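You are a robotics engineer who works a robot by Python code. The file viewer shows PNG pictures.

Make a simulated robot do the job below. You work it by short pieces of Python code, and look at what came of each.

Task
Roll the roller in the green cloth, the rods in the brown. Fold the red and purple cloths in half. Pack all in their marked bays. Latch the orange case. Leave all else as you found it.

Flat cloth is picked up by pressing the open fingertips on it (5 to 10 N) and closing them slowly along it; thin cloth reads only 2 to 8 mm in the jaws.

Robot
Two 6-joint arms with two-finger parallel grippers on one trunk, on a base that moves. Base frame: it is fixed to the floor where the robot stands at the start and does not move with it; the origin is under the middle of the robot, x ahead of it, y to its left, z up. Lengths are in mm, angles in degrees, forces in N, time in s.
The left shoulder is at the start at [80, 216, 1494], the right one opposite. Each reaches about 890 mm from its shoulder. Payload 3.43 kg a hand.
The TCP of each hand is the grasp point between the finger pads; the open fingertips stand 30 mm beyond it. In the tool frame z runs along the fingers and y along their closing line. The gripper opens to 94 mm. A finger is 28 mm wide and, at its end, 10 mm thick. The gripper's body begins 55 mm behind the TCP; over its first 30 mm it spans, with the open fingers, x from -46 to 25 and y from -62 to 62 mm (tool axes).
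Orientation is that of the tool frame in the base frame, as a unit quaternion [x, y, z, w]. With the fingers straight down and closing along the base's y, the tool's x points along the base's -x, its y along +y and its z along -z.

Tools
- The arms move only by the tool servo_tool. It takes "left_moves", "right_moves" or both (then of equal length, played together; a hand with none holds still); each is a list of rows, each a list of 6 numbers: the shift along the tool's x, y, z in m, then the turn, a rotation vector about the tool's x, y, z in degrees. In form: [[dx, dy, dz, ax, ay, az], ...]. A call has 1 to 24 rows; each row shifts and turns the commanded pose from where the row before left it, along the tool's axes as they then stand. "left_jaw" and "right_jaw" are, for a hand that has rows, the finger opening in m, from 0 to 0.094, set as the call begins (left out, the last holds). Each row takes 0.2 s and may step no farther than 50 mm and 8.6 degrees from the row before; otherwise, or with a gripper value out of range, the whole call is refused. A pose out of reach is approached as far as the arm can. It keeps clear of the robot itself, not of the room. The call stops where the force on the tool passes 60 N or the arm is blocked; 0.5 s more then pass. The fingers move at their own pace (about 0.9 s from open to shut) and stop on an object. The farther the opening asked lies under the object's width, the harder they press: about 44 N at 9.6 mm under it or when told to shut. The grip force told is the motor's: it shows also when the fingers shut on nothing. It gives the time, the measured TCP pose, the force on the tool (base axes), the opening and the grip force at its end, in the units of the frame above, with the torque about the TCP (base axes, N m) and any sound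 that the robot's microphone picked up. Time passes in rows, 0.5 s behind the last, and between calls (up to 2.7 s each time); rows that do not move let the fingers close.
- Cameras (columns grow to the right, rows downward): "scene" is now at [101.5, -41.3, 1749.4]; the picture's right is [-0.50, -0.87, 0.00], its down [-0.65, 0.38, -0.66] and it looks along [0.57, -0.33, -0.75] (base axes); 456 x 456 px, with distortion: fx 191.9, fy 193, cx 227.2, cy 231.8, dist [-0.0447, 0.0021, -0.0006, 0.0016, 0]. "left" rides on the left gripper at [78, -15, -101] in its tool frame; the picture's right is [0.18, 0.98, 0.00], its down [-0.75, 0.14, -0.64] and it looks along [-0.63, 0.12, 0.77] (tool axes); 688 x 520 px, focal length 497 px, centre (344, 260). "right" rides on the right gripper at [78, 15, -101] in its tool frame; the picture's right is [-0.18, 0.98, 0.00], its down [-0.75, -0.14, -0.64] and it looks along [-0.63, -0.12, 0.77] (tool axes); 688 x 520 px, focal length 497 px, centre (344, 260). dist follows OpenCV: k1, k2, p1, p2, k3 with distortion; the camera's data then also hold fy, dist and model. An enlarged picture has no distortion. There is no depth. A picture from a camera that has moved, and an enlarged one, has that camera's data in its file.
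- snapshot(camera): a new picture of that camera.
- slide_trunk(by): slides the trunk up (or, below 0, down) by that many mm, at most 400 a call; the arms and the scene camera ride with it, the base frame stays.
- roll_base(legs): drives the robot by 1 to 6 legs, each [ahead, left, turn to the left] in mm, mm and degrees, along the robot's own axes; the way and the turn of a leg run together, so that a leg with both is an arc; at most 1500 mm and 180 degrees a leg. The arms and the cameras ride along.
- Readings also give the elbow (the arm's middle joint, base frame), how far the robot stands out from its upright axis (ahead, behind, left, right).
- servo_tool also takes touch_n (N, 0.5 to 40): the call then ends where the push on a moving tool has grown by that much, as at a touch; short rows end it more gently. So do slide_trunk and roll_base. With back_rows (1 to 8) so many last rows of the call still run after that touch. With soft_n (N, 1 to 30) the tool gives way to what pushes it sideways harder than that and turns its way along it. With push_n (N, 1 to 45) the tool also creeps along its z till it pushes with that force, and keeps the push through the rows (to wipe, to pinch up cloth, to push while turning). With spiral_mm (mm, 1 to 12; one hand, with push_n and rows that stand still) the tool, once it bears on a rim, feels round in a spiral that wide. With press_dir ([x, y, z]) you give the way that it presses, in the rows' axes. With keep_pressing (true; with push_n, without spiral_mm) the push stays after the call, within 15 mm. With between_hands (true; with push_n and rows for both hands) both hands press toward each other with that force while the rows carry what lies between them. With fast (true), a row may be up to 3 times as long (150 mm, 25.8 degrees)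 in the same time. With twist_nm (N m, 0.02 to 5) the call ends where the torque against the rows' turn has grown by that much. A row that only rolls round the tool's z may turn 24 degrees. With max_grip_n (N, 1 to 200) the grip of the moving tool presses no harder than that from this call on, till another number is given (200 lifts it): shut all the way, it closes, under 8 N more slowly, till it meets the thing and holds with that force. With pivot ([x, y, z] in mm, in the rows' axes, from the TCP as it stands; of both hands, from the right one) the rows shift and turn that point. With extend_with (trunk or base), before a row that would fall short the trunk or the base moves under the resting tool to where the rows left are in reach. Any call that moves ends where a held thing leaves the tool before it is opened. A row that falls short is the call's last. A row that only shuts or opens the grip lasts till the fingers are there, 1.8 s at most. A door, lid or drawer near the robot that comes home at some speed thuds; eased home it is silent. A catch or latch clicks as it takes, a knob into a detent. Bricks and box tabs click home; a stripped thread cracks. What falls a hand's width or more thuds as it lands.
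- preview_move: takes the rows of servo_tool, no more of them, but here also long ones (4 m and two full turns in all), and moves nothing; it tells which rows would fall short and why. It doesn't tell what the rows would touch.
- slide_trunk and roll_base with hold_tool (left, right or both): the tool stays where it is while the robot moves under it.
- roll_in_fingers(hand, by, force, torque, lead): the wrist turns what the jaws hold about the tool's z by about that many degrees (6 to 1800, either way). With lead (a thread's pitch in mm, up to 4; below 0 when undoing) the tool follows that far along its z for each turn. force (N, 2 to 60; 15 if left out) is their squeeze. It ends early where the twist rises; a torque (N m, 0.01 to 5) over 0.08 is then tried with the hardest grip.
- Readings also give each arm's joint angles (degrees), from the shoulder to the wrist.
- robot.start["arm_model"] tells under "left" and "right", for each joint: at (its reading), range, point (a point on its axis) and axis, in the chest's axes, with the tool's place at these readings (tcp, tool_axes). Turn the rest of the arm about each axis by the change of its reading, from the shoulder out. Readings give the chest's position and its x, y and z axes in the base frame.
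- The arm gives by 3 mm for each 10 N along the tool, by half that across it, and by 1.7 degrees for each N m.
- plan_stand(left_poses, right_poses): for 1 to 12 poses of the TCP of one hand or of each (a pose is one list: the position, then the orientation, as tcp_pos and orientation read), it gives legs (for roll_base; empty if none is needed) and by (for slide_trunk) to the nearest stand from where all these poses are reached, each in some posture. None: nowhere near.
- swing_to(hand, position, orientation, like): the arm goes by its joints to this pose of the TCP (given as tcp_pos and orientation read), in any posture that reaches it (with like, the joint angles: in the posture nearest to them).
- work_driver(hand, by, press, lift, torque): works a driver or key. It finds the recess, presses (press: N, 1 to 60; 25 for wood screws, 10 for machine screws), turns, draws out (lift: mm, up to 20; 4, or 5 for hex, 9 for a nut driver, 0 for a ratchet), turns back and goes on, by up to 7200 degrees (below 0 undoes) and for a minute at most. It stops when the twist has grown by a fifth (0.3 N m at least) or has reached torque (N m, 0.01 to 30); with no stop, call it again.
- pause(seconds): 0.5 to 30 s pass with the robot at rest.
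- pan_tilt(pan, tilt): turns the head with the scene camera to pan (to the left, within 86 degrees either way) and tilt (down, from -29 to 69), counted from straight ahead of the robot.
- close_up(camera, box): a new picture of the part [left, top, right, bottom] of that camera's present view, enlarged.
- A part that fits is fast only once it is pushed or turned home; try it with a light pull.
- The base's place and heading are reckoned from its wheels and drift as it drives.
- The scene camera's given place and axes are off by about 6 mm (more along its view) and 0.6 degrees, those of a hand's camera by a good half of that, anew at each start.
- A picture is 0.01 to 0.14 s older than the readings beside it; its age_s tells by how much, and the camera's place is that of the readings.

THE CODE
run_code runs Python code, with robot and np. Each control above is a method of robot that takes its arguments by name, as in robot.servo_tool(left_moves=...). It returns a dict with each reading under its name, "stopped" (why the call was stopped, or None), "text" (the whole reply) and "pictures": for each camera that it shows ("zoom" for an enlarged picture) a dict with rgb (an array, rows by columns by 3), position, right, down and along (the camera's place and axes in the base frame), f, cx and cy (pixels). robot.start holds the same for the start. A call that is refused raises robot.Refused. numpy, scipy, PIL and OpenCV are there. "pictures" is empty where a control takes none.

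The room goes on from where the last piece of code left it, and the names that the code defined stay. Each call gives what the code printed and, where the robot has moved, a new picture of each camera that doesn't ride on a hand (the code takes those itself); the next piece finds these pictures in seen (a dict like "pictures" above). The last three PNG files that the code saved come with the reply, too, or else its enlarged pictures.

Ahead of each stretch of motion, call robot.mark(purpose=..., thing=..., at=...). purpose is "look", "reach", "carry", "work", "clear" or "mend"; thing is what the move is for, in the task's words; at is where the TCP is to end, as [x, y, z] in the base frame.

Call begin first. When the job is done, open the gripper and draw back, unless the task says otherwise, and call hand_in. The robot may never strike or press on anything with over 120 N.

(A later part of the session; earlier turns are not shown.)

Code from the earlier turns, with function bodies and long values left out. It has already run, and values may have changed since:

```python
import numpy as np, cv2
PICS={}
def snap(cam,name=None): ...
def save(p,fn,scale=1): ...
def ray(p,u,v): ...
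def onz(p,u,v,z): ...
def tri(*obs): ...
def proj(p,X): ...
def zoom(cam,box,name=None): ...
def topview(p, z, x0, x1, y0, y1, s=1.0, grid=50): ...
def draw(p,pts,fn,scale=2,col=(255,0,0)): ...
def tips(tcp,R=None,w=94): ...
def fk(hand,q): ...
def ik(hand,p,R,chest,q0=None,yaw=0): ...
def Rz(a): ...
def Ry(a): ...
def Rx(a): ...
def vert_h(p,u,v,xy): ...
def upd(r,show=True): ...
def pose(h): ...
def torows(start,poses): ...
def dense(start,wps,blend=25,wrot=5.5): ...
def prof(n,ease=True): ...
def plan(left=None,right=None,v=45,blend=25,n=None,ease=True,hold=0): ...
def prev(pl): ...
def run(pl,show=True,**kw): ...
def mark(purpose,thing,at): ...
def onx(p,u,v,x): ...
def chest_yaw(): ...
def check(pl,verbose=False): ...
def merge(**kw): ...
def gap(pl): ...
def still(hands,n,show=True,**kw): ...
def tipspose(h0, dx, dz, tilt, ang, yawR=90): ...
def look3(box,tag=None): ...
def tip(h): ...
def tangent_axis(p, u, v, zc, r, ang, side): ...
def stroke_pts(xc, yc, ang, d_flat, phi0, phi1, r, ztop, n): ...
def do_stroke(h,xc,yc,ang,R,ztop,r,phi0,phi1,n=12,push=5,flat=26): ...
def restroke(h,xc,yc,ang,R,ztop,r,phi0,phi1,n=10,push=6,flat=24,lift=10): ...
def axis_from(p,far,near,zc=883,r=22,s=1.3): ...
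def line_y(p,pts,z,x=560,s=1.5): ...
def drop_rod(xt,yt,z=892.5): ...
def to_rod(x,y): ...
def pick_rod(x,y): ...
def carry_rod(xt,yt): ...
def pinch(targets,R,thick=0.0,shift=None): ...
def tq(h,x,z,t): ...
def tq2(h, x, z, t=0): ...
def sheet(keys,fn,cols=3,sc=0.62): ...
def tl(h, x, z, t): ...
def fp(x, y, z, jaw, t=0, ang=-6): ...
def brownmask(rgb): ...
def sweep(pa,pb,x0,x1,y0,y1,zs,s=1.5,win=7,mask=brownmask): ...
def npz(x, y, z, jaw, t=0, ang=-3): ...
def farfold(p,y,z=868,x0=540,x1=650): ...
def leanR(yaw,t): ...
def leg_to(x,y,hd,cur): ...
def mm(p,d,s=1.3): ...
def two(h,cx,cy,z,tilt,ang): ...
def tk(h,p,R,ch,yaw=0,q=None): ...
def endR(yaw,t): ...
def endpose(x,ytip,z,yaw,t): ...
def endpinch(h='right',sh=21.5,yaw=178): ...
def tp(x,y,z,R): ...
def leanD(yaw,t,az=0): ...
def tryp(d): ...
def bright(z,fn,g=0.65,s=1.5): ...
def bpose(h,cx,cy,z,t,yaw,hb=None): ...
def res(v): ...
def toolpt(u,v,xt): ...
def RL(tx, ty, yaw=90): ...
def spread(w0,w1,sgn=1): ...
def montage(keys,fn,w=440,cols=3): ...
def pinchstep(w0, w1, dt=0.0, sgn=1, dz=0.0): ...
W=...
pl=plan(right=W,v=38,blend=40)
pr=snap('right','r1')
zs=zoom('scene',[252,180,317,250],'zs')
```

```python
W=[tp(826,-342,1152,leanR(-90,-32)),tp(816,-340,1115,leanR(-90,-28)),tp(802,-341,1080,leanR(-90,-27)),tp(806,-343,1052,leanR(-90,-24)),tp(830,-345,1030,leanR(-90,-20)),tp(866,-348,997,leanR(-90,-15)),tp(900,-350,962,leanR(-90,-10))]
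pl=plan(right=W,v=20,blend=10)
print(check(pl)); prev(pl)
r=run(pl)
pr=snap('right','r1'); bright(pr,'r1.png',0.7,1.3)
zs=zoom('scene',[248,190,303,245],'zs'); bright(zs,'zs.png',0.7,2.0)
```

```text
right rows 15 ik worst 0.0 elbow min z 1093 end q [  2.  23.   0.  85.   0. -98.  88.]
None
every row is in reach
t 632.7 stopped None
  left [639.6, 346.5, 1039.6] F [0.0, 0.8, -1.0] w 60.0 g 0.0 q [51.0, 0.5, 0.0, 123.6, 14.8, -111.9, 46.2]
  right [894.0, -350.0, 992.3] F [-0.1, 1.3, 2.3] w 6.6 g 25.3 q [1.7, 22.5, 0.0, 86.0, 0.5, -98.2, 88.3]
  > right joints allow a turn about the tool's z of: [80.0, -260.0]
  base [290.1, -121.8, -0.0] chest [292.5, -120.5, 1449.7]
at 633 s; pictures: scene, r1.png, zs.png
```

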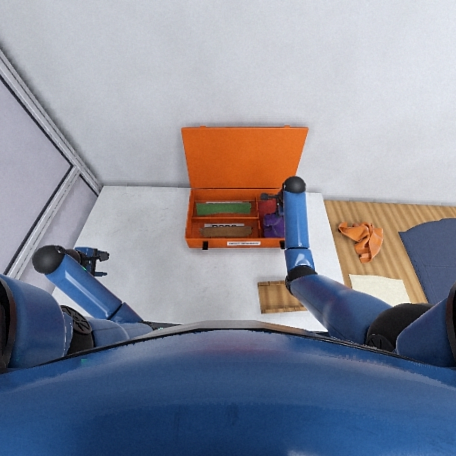

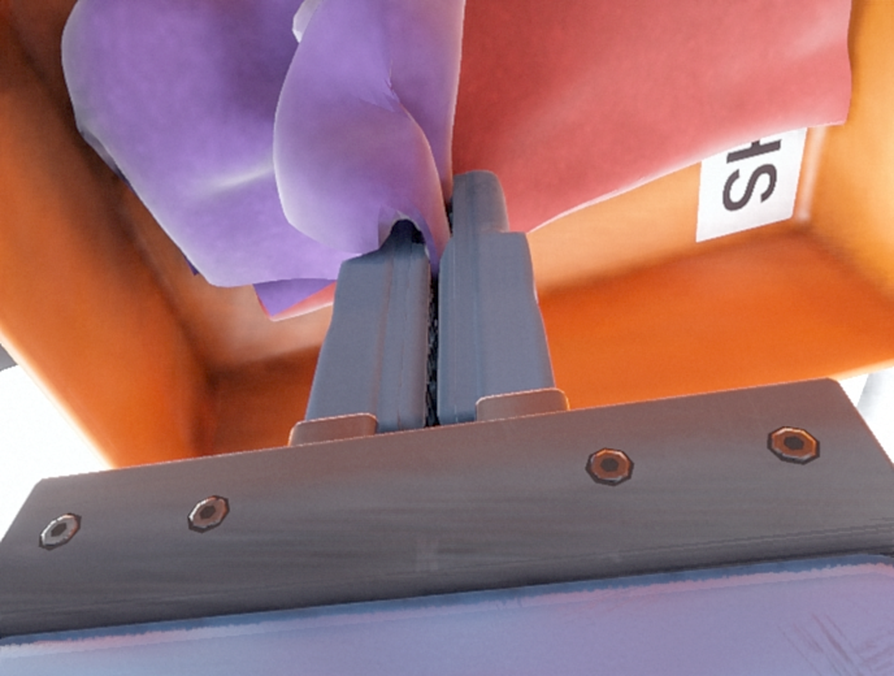

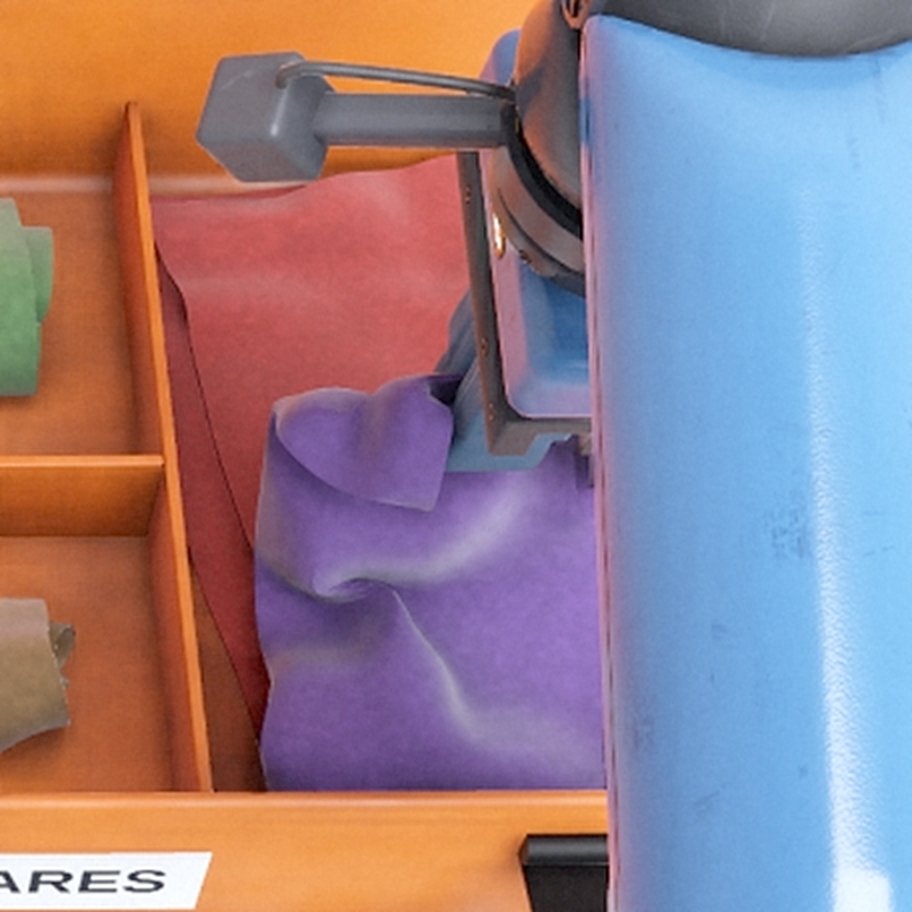

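```python
z=zoom('right',[90,130,290,281],'zr'); bright(z,'zr.png',0.8,1.3)
print(mm(PICS['r1'],{'up corner z875':(215,285,875),'up corner z890':(215,285,890),'bit':(192,272,868),'low corner':(268,316,876),'low edge':(255,287,876),'up hem':(120,165,872),'up hem2 z890':(65,50,890),'red corner':(272,320,872)},s=1.3))
```

```text
{'up corner z875': [815.2, -397.9, 875.0], 'up corner z890': [820.3, -389.5, 890.0], 'bit': [807.0, -393.9, 868.0], 'low corner': [829.1, -416.9, 876.0], 'low edge': [829.2, -402.5, 876.0], 'up hem': [803.7, -346.5, 872.0], 'up hem2 z890': [812.5, -306.9, 890.0], 'red corner': [828.8, -421.9, 872.0]}
at 633 s; pictures: zr.png
```

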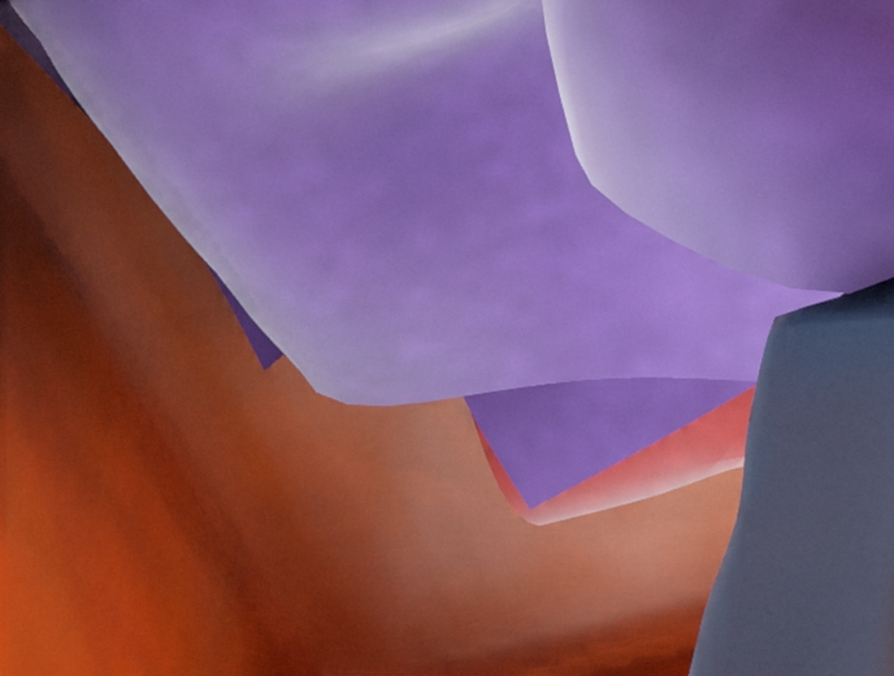

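```python
W=[tp(950,-352,938,leanR(-90,-8)),tp(994,-354,908,leanR(-90,-11))]
pl=plan(right=W,v=20,blend=15)
print(check(pl)); prev(pl)
r=run(pl)
pr=snap('right','r1'); bright(pr,'r1.png',0.7,1.3)
zs=zoom('scene',[248,190,303,245],'zs'); bright(zs,'zs.png',0.7,2.0)
```

```text
right rows 7 ik worst 0.0 elbow min z 1134 end q [  2.  40.   0.  45.   0. -75.  88.]
None
every row is in reach
t 634.8 stopped None
  left [639.6, 346.5, 1039.7] F [0.1, 0.4, -1.4] w 60.0 g 0.0 q [51.0, 0.5, 0.0, 123.6, 14.8, -111.9, 46.2]
  right [988.5, -353.7, 937.0] F [-0.2, 2.0, 1.2] w 6.6 g 26.1 q [1.6, 40.9, 0.0, 44.8, 0.1, -75.1, 88.2]
  > right joints allow a turn about the tool's z of: [80.0, -260.0]
  base [290.1, -121.8, -0.1] chest [292.5, -120.5, 1449.7]
at 635 s; pictures: scene, r1.png, zs.png
```

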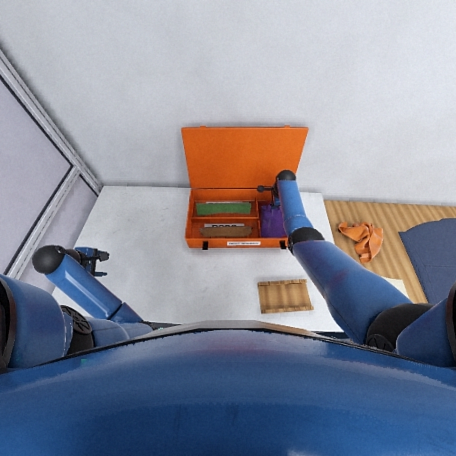

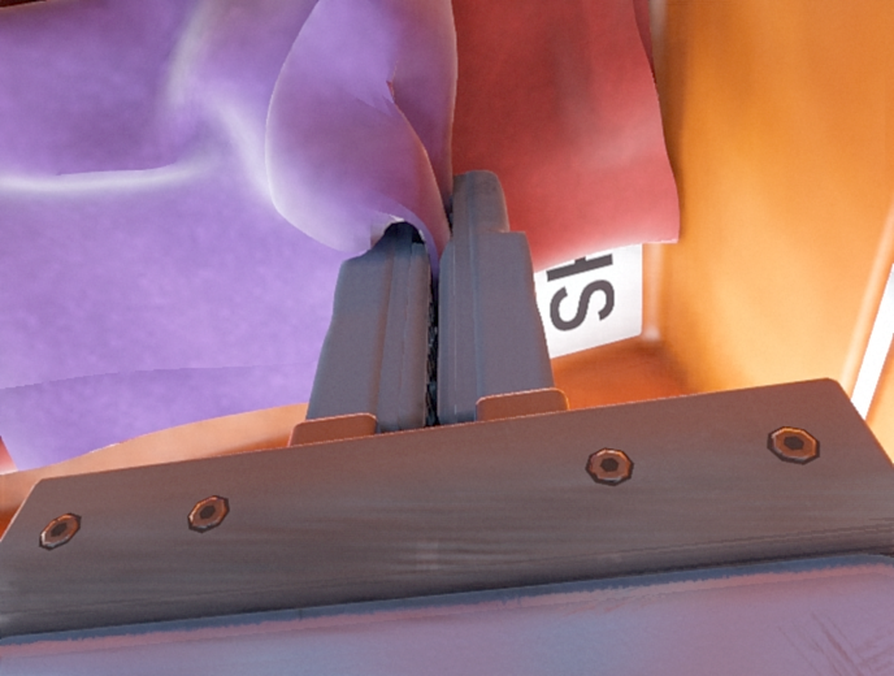

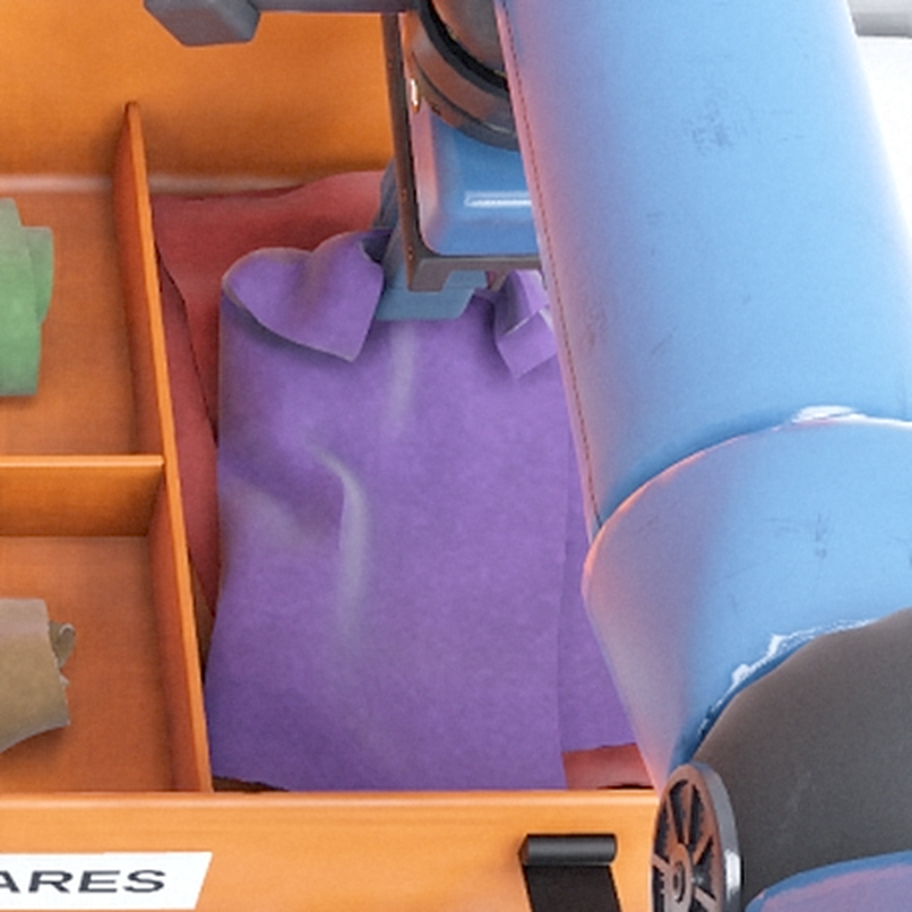

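```python
t0=tip('right')
mark('clear','purple cloth',list(tp(t0[0]+18,t0[1],t0[2]+5,leanD(-90,16))[0]))
pl=plan(right=[tp(t0[0]+18,t0[1],t0[2]+5,leanD(-90,16))],n=2,ease=False)
prev(pl)
r=run(pl,right_jaw=0.044)
pr=snap('right','r1'); bright(pr,'r1.png',0.7,1.3)
zs=zoom('scene',[248,190,303,245],'zs'); bright(zs,'zs.png',0.7,2.0)
```

```text
every row is in reach
t 636.0 stopped None
  left [639.7, 346.6, 1039.6] F [0.1, 0.5, -1.4] w 60.0 g 0.0 q [51.0, 0.5, 0.0, 123.6, 14.8, -111.9, 46.2]
  right [1003.9, -354.4, 941.2] F [-1.1, 0.0, 0.5] w 43.6 g 0.1 q [1.8, 39.7, 0.0, 46.8, 0.6, -70.3, 88.4]
  > right joints allow a turn about the tool's z of: [80.0, -260.0]
  base [290.1, -121.8, -0.0] chest [292.6, -120.4, 1449.7]
at 636 s; pictures: scene, r1.png, zs.png
```

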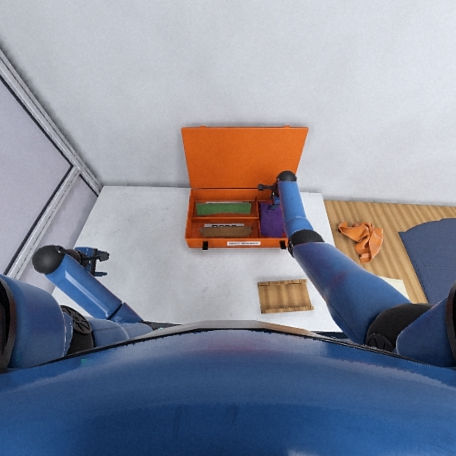

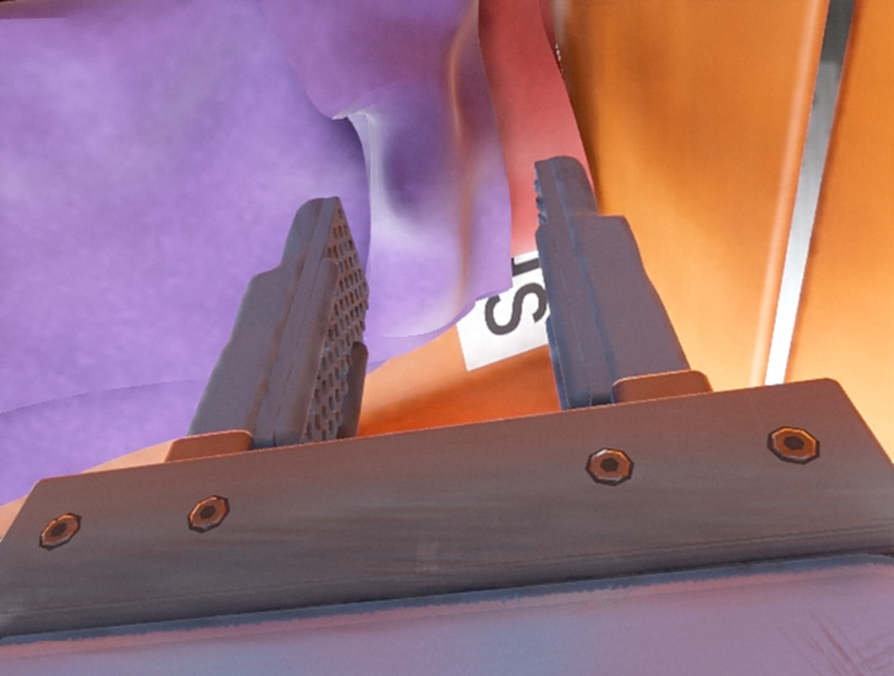

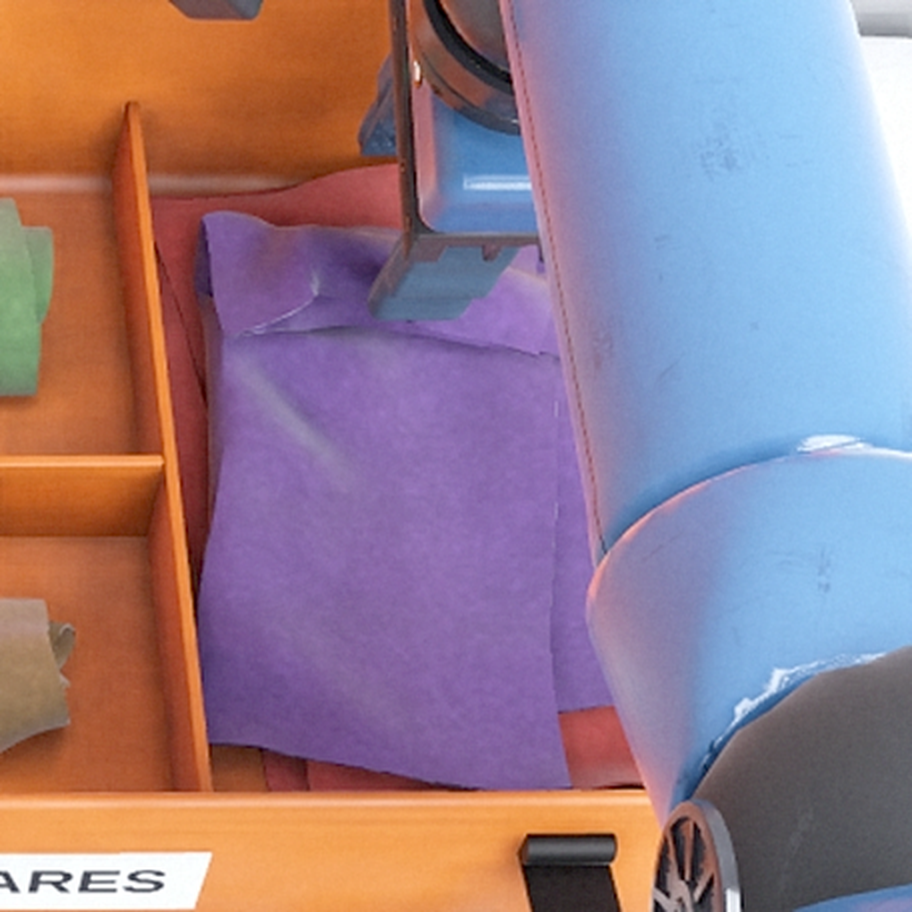

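```python
t0=tip('right')
mark('clear','purple cloth',list(tp(945,-325,985,leanD(-90,10))[0]))
pl=plan(right=[tp(t0[0]-8,t0[1],945,leanD(-90,15)),tp(948,-330,980,leanD(-90,10))],v=35,blend=15)
r=run(pl)
pr=snap('right','r1'); bright(pr,'r1.png',0.7,1.3)
zs=zoom('scene',[248,190,303,245],'zs'); bright(zs,'zs.png',0.7,2.0)
z=zoom('right',[330,0,590,196],'zr'); bright(z,'zr.png',0.7,1.3)
```

```text
t 637.1 stopped None
  left [639.2, 346.8, 1039.7] F [-0.3, 0.4, -1.5] w 60.0 g 0.1 q [51.0, 0.5, 0.0, 123.6, 14.8, -111.9, 46.2]
  right [942.3, -329.8, 1009.7] F [-0.6, 1.2, 1.6] w 43.6 g 0.1 q [-0.7, 31.0, 0.0, 75.1, -0.3, -95.9, 90.4]
  > right joints allow a turn about the tool's z of: [80.0, -260.0]
  base [290.0, -121.7, -0.0] chest [292.0, -120.1, 1449.7]
at 637 s; pictures: scene, r1.png, zs.png, zr.png
```

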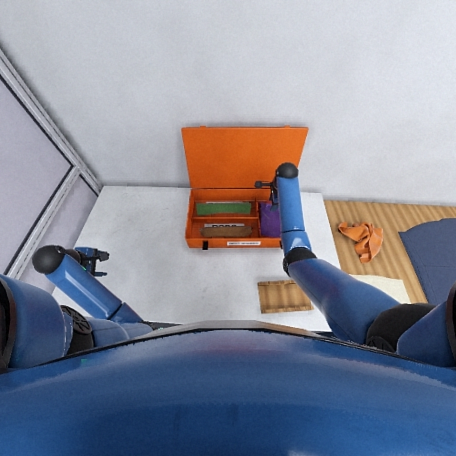

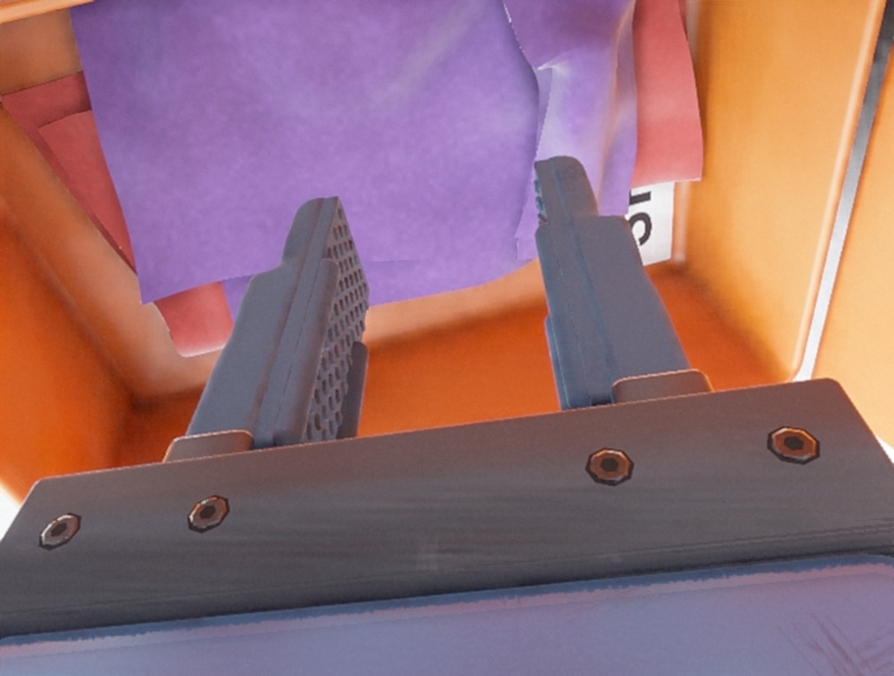

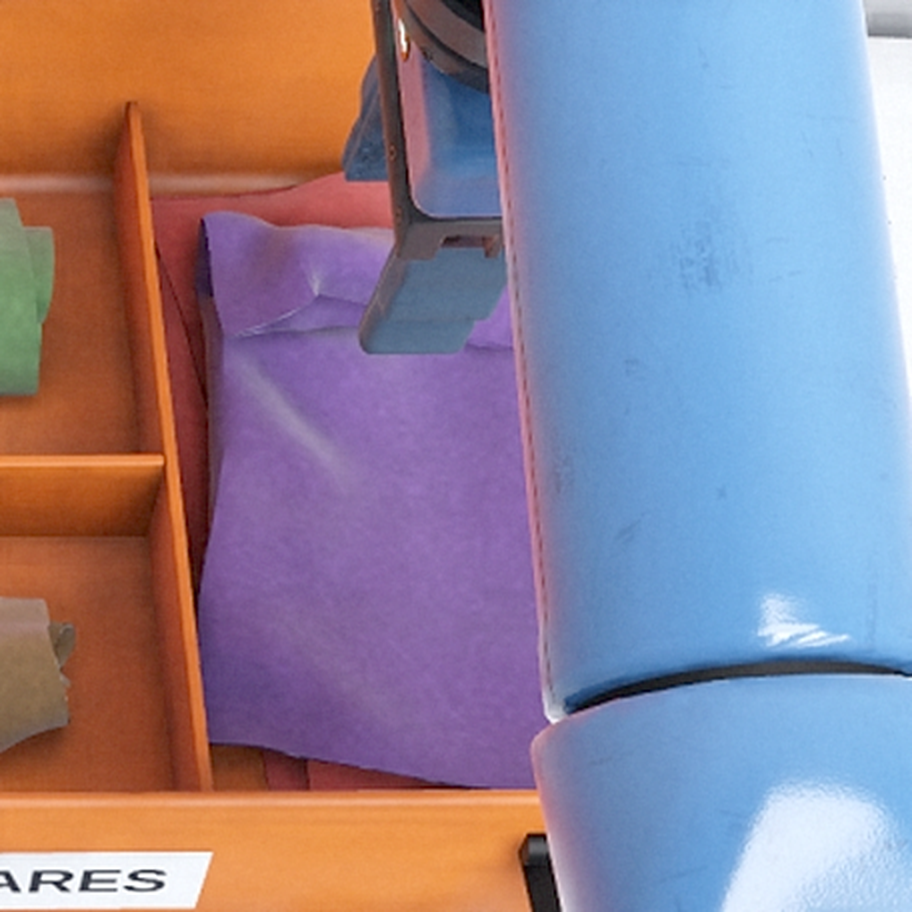

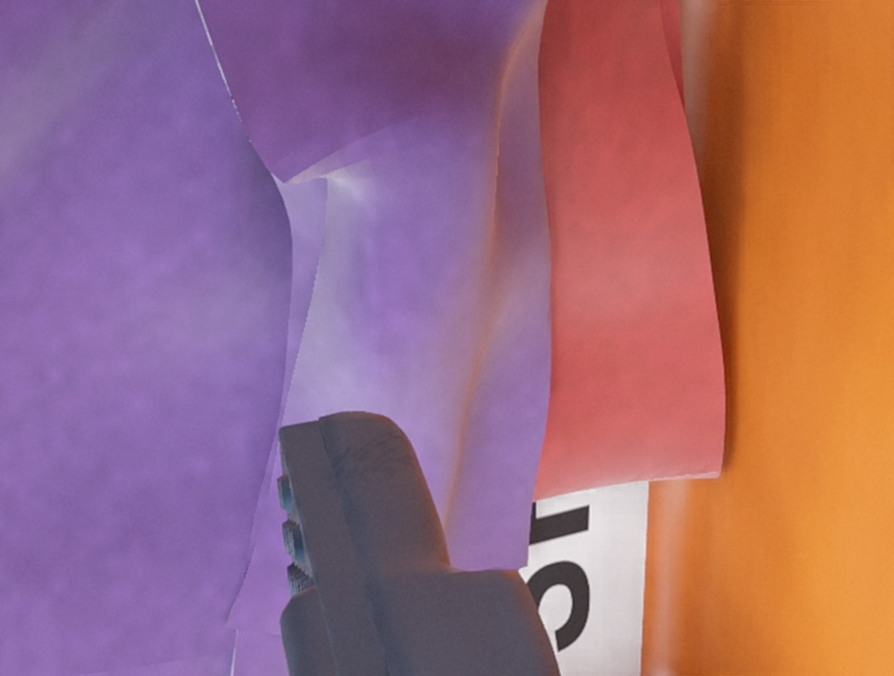

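```python
print(mm(PICS['r1'],{'up corner':(143,303,882),'up corner z872':(143,303,872),'up edge':(260,272,876),'up edge2':(400,260,872),'up edge3':(510,252,872),'low hem':(222,282,876),'low edge':(380,304,868),'low edge2':(480,285,867),'fold r':(628,215,872),'fold m':(636,60,872),'flap hem l z885':(505,5,885),'flap hem m z885':(537,90,885),'flap corner z880':(516,245,880),'up hem l':(72,8,880),'red crease':(185,356,875)},s=1.3))
print(mm(PICS['red_done'],{'c1':(686,780,872),'c2':(640,620,872),'c3':(600,495,870),'c4':(560,420,870),'c5':(525,305,870)},s=2))
print(mm(PICS['zs'],{'crease near':(208,742,878),'crease mid':(200,600,880),'crease 2':(208,420,878),'fold l':(205,215,885),'flap l':(228,335,880),'flap l z890':(228,335,890)},s=2))
```

```text
{'up corner': [830.0, -384.4, 882.0], 'up corner z872': [825.2, -390.1, 872.0], 'up edge': [876.6, -387.3, 876.0], 'up edge2': [933.4, -400.9, 872.0], 'up edge3': [981.3, -411.0, 872.0], 'low hem': [860.5, -387.5, 876.0], 'low edge': [919.1, -423.4, 868.0], 'low edge2': [966.1, -427.8, 867.0], 'fold r': [1035.7, -407.6, 872.0], 'fold m': [1039.1, -341.6, 872.0], 'flap hem l z885': [988.8, -308.6, 885.0], 'flap hem m z885': [996.8, -338.6, 885.0], 'flap corner z880': [982.9, -403.0, 880.0], 'up hem l': [858.0, -281.4, 880.0], 'red crease': [830.5, -419.4, 875.0]}
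{'c1': [833.6, -423.9, 872.0], 'c2': [888.8, -418.9, 872.0], 'c3': [935.5, -414.3, 870.0], 'c4': [963.9, -406.0, 870.0], 'c5': [1009.1, -401.1, 870.0]}
{'crease near': [843.2, -282.8, 878.0], 'crease mid': [891.1, -284.3, 880.0], 'crease 2': [958.5, -292.9, 878.0], 'fold l': [1034.1, -297.6, 885.0], 'flap l': [989.9, -301.7, 880.0], 'flap l z890': [982.5, -299.5, 890.0]}
at 637 s; pictures: none, as the robot has not moved
```

```python
Rk=leanR(0,-7)
mark('mend','purple cloth',list(tp(836,-376,874,Rk)[0]))
W=[tp(915,-350,945,leanD(-45,6,45)),tp(884,-371,905,Rk),tp(884,-371,889,Rk)]
pl=plan(right=W,v=30,blend=12)
print(check(pl)); prev(pl)
r=run(pl,right_jaw=0.060)
pr=snap('right','r1'); bright(pr,'r1.png',0.7,1.3)
zs=zoom('scene',[248,190,303,245],'zs'); bright(zs,'zs.png',0.7,2.0)
```

```text
right rows 19 ik worst 0.0 elbow min z 1143 end q [  7.  27.   0.  66.   7. -94.  -7.]
None
every row is in reach
t 641.3 stopped None
  left [639.6, 346.6, 1039.6] F [-0.5, 0.9, -1.4] w 60.0 g 0.1 q [51.0, 0.5, 0.0, 123.6, 14.8, -111.9, 46.2]
  right [883.1, -373.9, 918.6] F [-0.3, 0.7, 1.8] w 59.6 g 0.1 q [7.0, 26.8, 0.0, 66.1, 7.1, -93.9, -6.4]
  > right joints allow a turn about the tool's z of: [170.0, -160.0]
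  base [290.1, -121.8, -0.0] chest [292.5, -120.4, 1449.7]
at 641 s; pictures: scene, r1.png, zs.png
```

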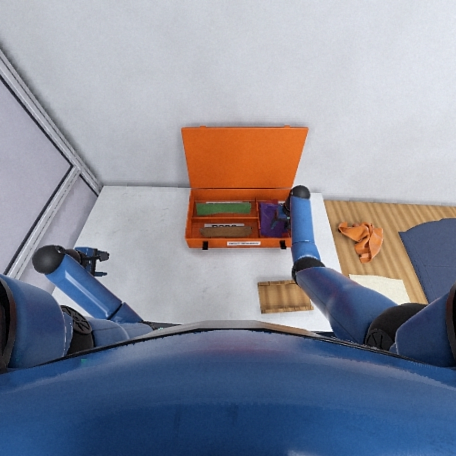

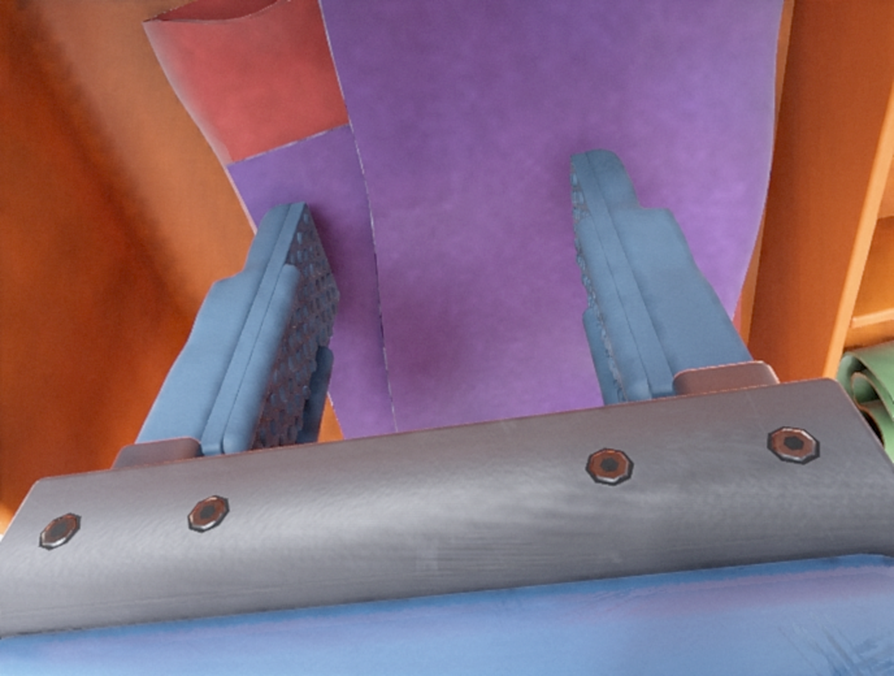

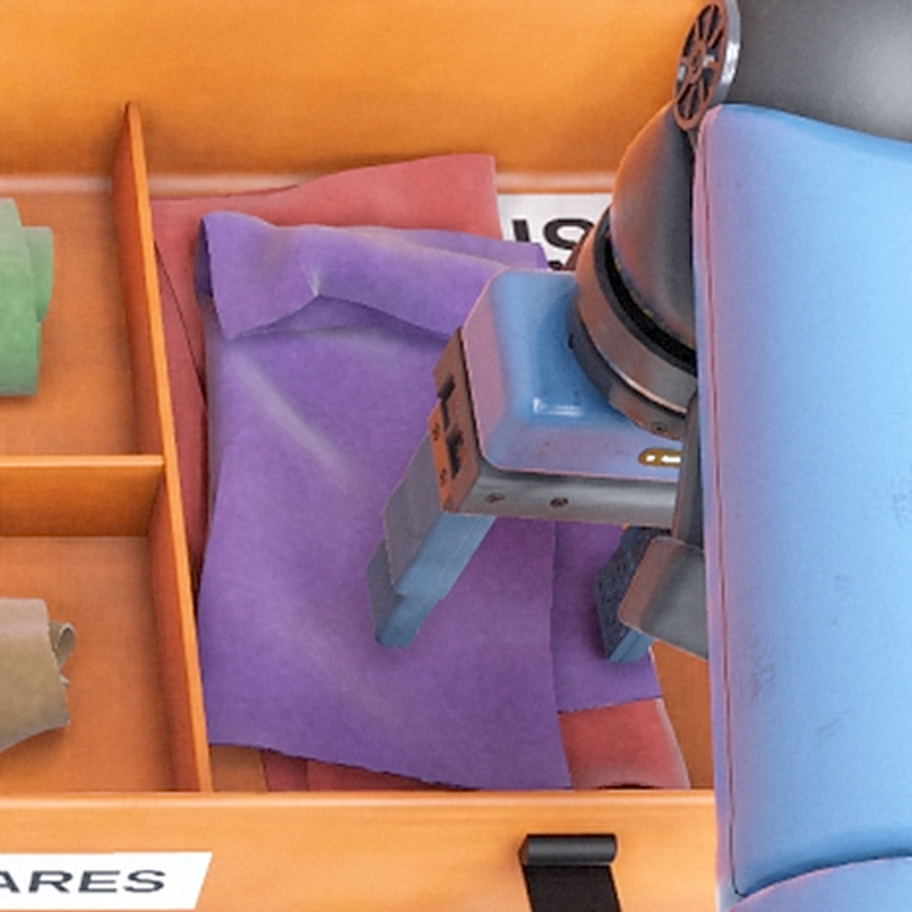

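```python
t0=tip('right'); R1=pose('right')[1]
pl=plan(right=[tp(t0[0],t0[1]+1,874.5,R1)],v=10)
r=run(pl,False)
pd=[float(v) for v in R1.T@np.array([0,0,-1.])]
r=still(['right'],2,push_n=6,press_dir=pd)
t0=tip('right'); print(t0)
pl=plan(right=[tp(t0[0]-37,t0[1]-5,t0[2],R1)],v=8,ease=False)
r=run(pl,push_n=6,press_dir=pd)
print(tip('right'))
pr=snap('right','r1'); bright(pr,'r1.png',0.7,1.3)
zs=zoom('scene',[248,190,303,245],'zs'); bright(zs,'zs.png',0.7,2.0)
```

```text
t 643.0 stopped None
  left [639.4, 346.5, 1039.7] F [-0.5, 0.8, -1.4] w 60.0 g 0.0 q [51.0, 0.5, 0.0, 123.6, 14.8, -111.9, 46.2]
  right [884.0, -373.4, 903.8] F [0.4, 0.2, 2.7] w 59.8 g 0.1 q [6.9, 27.2, 0.0, 62.8, 7.0, -90.9, -6.6]
  > right joints allow a turn about the tool's z of: [170.0, -160.0]
  base [290.1, -121.8, -0.1] chest [292.3, -120.5, 1449.7]
[ 884.  -369.7  874. ]
t 644.4 stopped None
  left [639.2, 346.8, 1039.6] F [-0.5, 0.8, -1.4] w 60.0 g 0.2 q [51.0, 0.5, 0.0, 123.6, 14.8, -111.9, 46.2]
  right [848.1, -378.4, 903.1] F [3.8, 2.7, 6.2] w 59.6 g 0.0 q [8.1, 20.6, 0.0, 73.0, 7.1, -94.6, -7.6]
  > right joints allow a turn about the tool's z of: [180.0, -160.0]
  base [290.1, -121.8, -0.0] chest [292.0, -120.1, 1449.7]
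[ 848.1 -374.6  873.3]
at 645 s; pictures: scene, r1.png, zs.png
```

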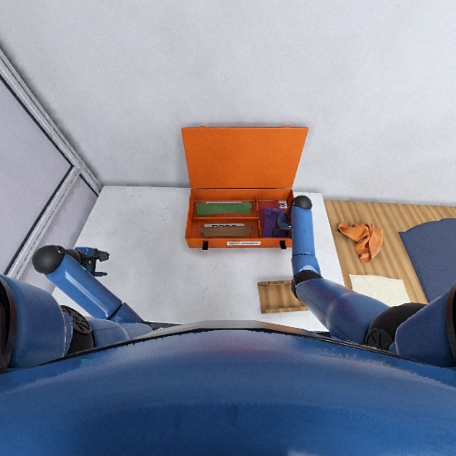

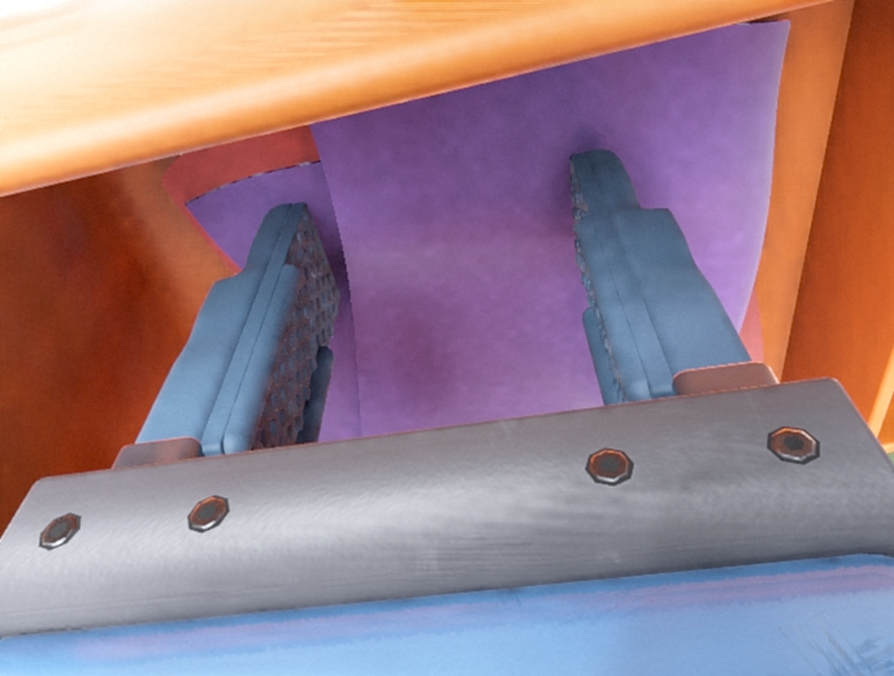

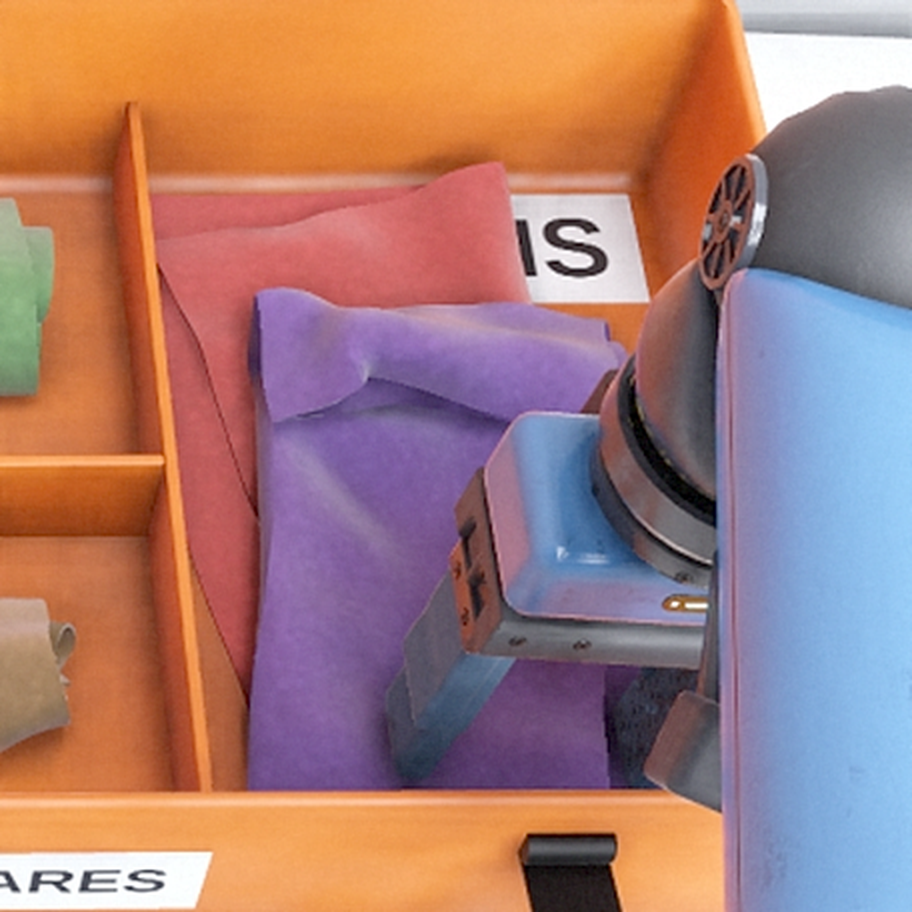

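```python
t0=tip('right'); R1=pose('right')[1]
mark('mend','purple cloth',list(tp(915,-366,905,leanD(0,3))[0]))
pl=plan(right=[tp(t0[0]+3,t0[1],902,R1),tp(915,-366,908,leanD(0,3))],v=28,blend=12)
r=run(pl,right_jaw=0.046)
pr=snap('right','r1'); bright(pr,'r1.png',0.7,1.3)
zs=zoom('scene',[248,190,303,245],'zs'); bright(zs,'zs.png',0.7,2.0)
z=zoom('right',[200,120,530,369],'zr'); bright(z,'zr.png',0.7,1.3)
```

```text
t 646.0 stopped None
  left [639.5, 346.5, 1039.7] F [-0.5, 0.8, -1.7] w 60.0 g 0.0 q [51.0, 0.5, 0.0, 123.6, 14.8, -111.9, 46.2]
  right [912.1, -365.9, 935.6] F [-1.4, 1.3, -0.1] w 45.5 g 0.1 q [3.3, 29.9, 0.0, 64.3, 0.4, -91.8, -3.0]
  > right joints allow a turn about the tool's z of: [170.0, -160.0]
  base [290.1, -121.8, -0.1] chest [292.4, -120.4, 1449.7]
at 646 s; pictures: scene, r1.png, zs.png, zr.png
```

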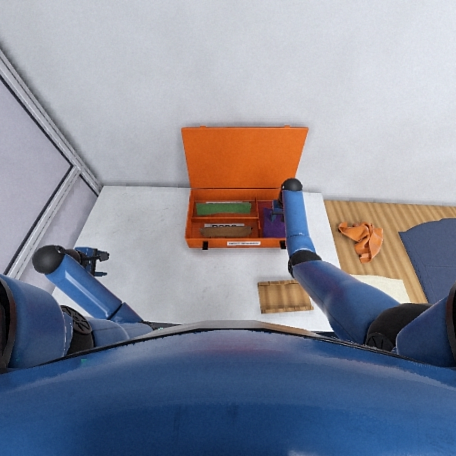

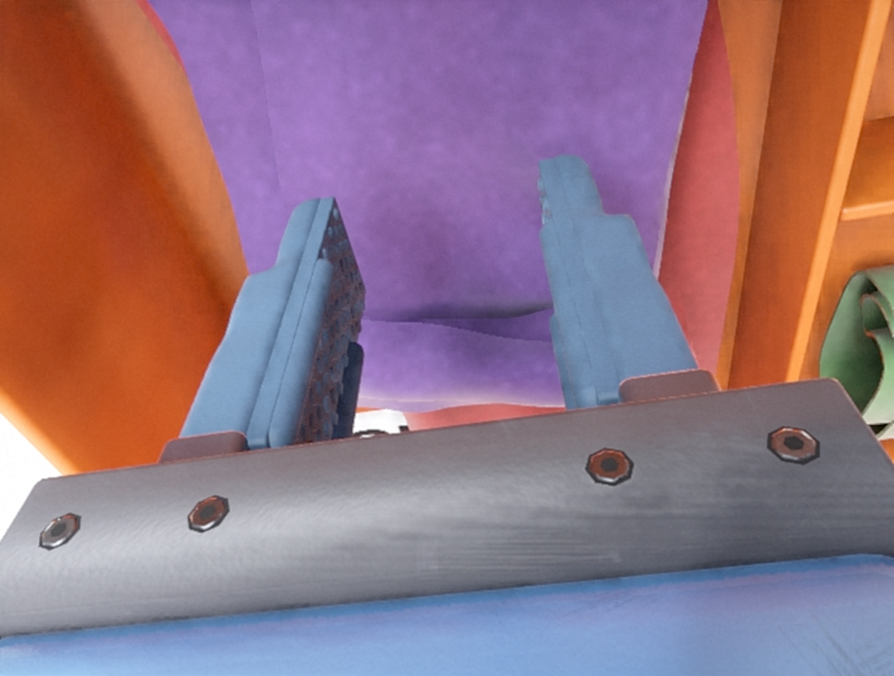

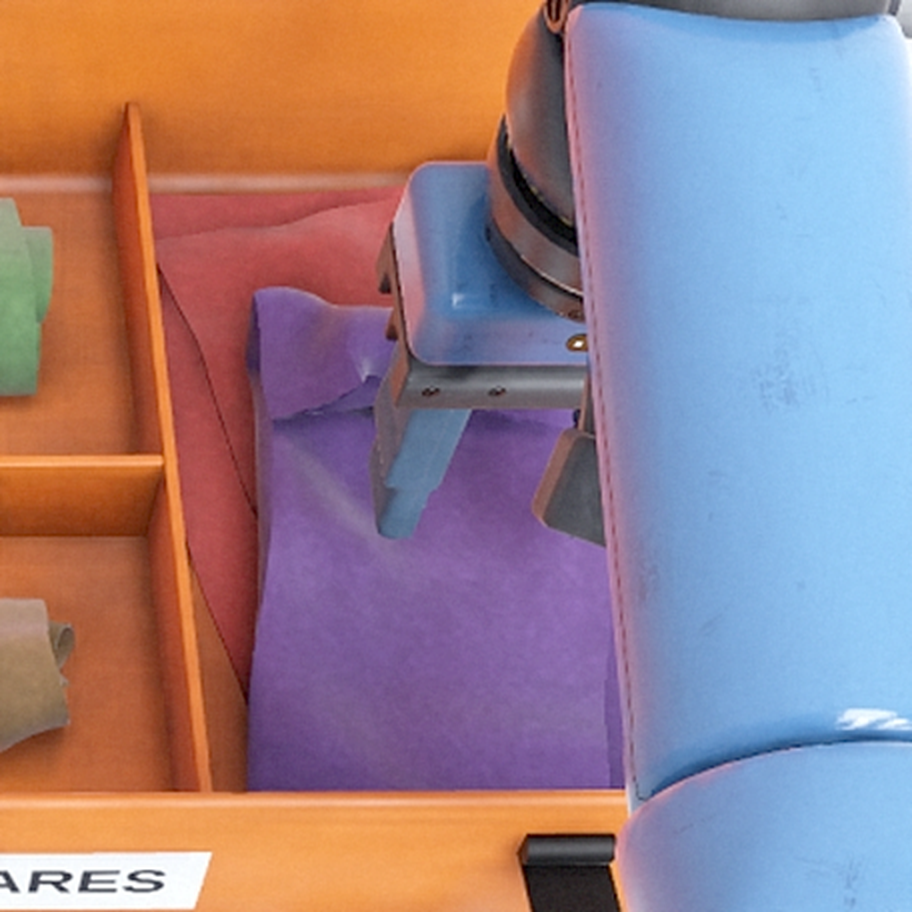

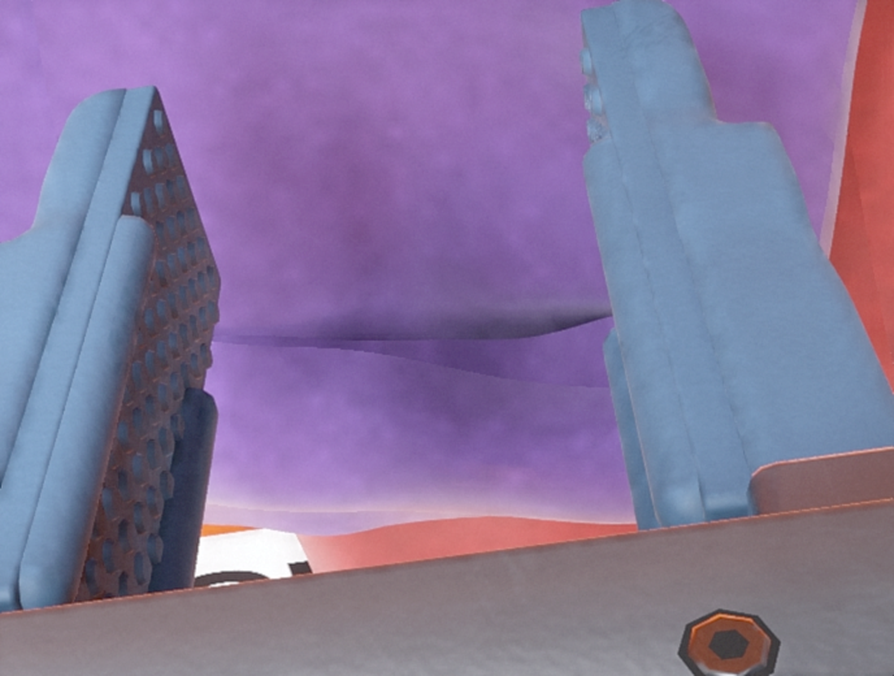

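```python
print(mm(PICS['r1'],{'inner hem z876':(450,318,876),'inner hem z882':(450,318,882),'outer hem z885':(500,337,885),'fold':(450,408,880)},s=1.3))
Rk=leanD(-90,5)
mark('mend','purple cloth',list(tp(972,-366,877,leanD(-90,8))[0]))
pl=plan(right=[tp(926,-366,895,leanD(-80,5)),tp(930,-366,874,Rk)],v=25,blend=8)
print(check(pl)); prev(pl)
r=run(pl,False,right_jaw=0.0)
pd=[float(v) for v in pose('right')[1].T@np.array([0,0,-1.])]
r=still(['right'],3,push_n=8,press_dir=pd)
print(tip('right'))
pr=snap('right','r1'); bright(pr,'r1.png',0.7,1.3)
```

```text
{'inner hem z876': [963.2, -375.5, 876.0], 'inner hem z882': [958.2, -374.6, 882.0], 'outer hem z885': [966.4, -360.4, 885.0], 'fold': [1001.3, -382.8, 880.0]}
right rows 22 ik worst 0.0 elbow min z 1155 end q [  3.  32.   0.  55.   0. -82.  87.]
None
every row is in reach
t 651.8 stopped None
  left [638.9, 346.7, 1039.9] F [-0.5, 0.7, -1.7] w 60.0 g 0.0 q [51.0, 0.5, 0.0, 123.6, 14.8, -111.9, 46.1]
  right [927.6, -366.3, 899.3] F [-1.6, 0.3, 4.5] w 0.0 g 32.8 q [3.0, 32.2, 0.0, 53.7, -0.1, -80.7, 86.7]
  > right joints allow a turn about the tool's z of: [80.0, -250.0]
  base [290.1, -121.8, -0.1] chest [291.4, -120.2, 1449.8]
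[ 930.3 -366.5  869.4]
at 652 s; pictures: scene, r1.png
```

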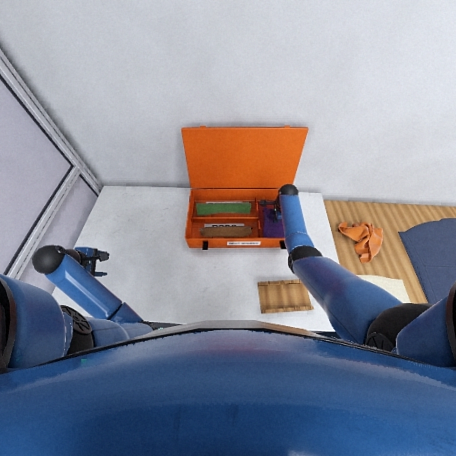

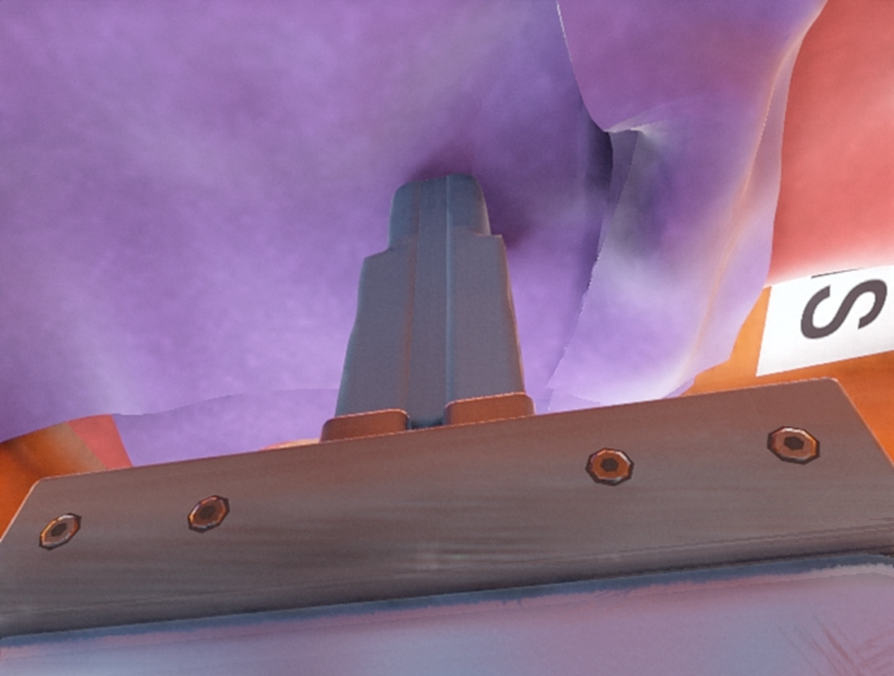

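```python
r=spread(0,46)
print(tip('right'))
pr=snap('right','r1'); bright(pr,'r1.png',0.7,1.3)
zs=zoom('scene',[248,190,303,245],'zs'); bright(zs,'zs.png',0.7,2.0)
```

```text
t 652.6 stopped None
  left [640.2, 346.9, 1039.3] F [-1.2, 0.6, -1.3] w 60.0 g 0.0 q [51.0, 0.5, 0.0, 123.6, 14.8, -111.9, 46.1]
  right [952.3, -366.1, 901.4] F [0.7, 0.1, 3.7] w 45.8 g 0.2 q [3.0, 38.1, 0.0, 43.8, 0.3, -76.8, 86.6]
  > right joints allow a turn about the tool's z of: [80.0, -250.0]
  base [290.2, -121.8, -0.0] chest [293.4, -120.0, 1449.7]
[ 955.  -366.1  871.5]
at 653 s; pictures: scene, r1.png, zs.png
```

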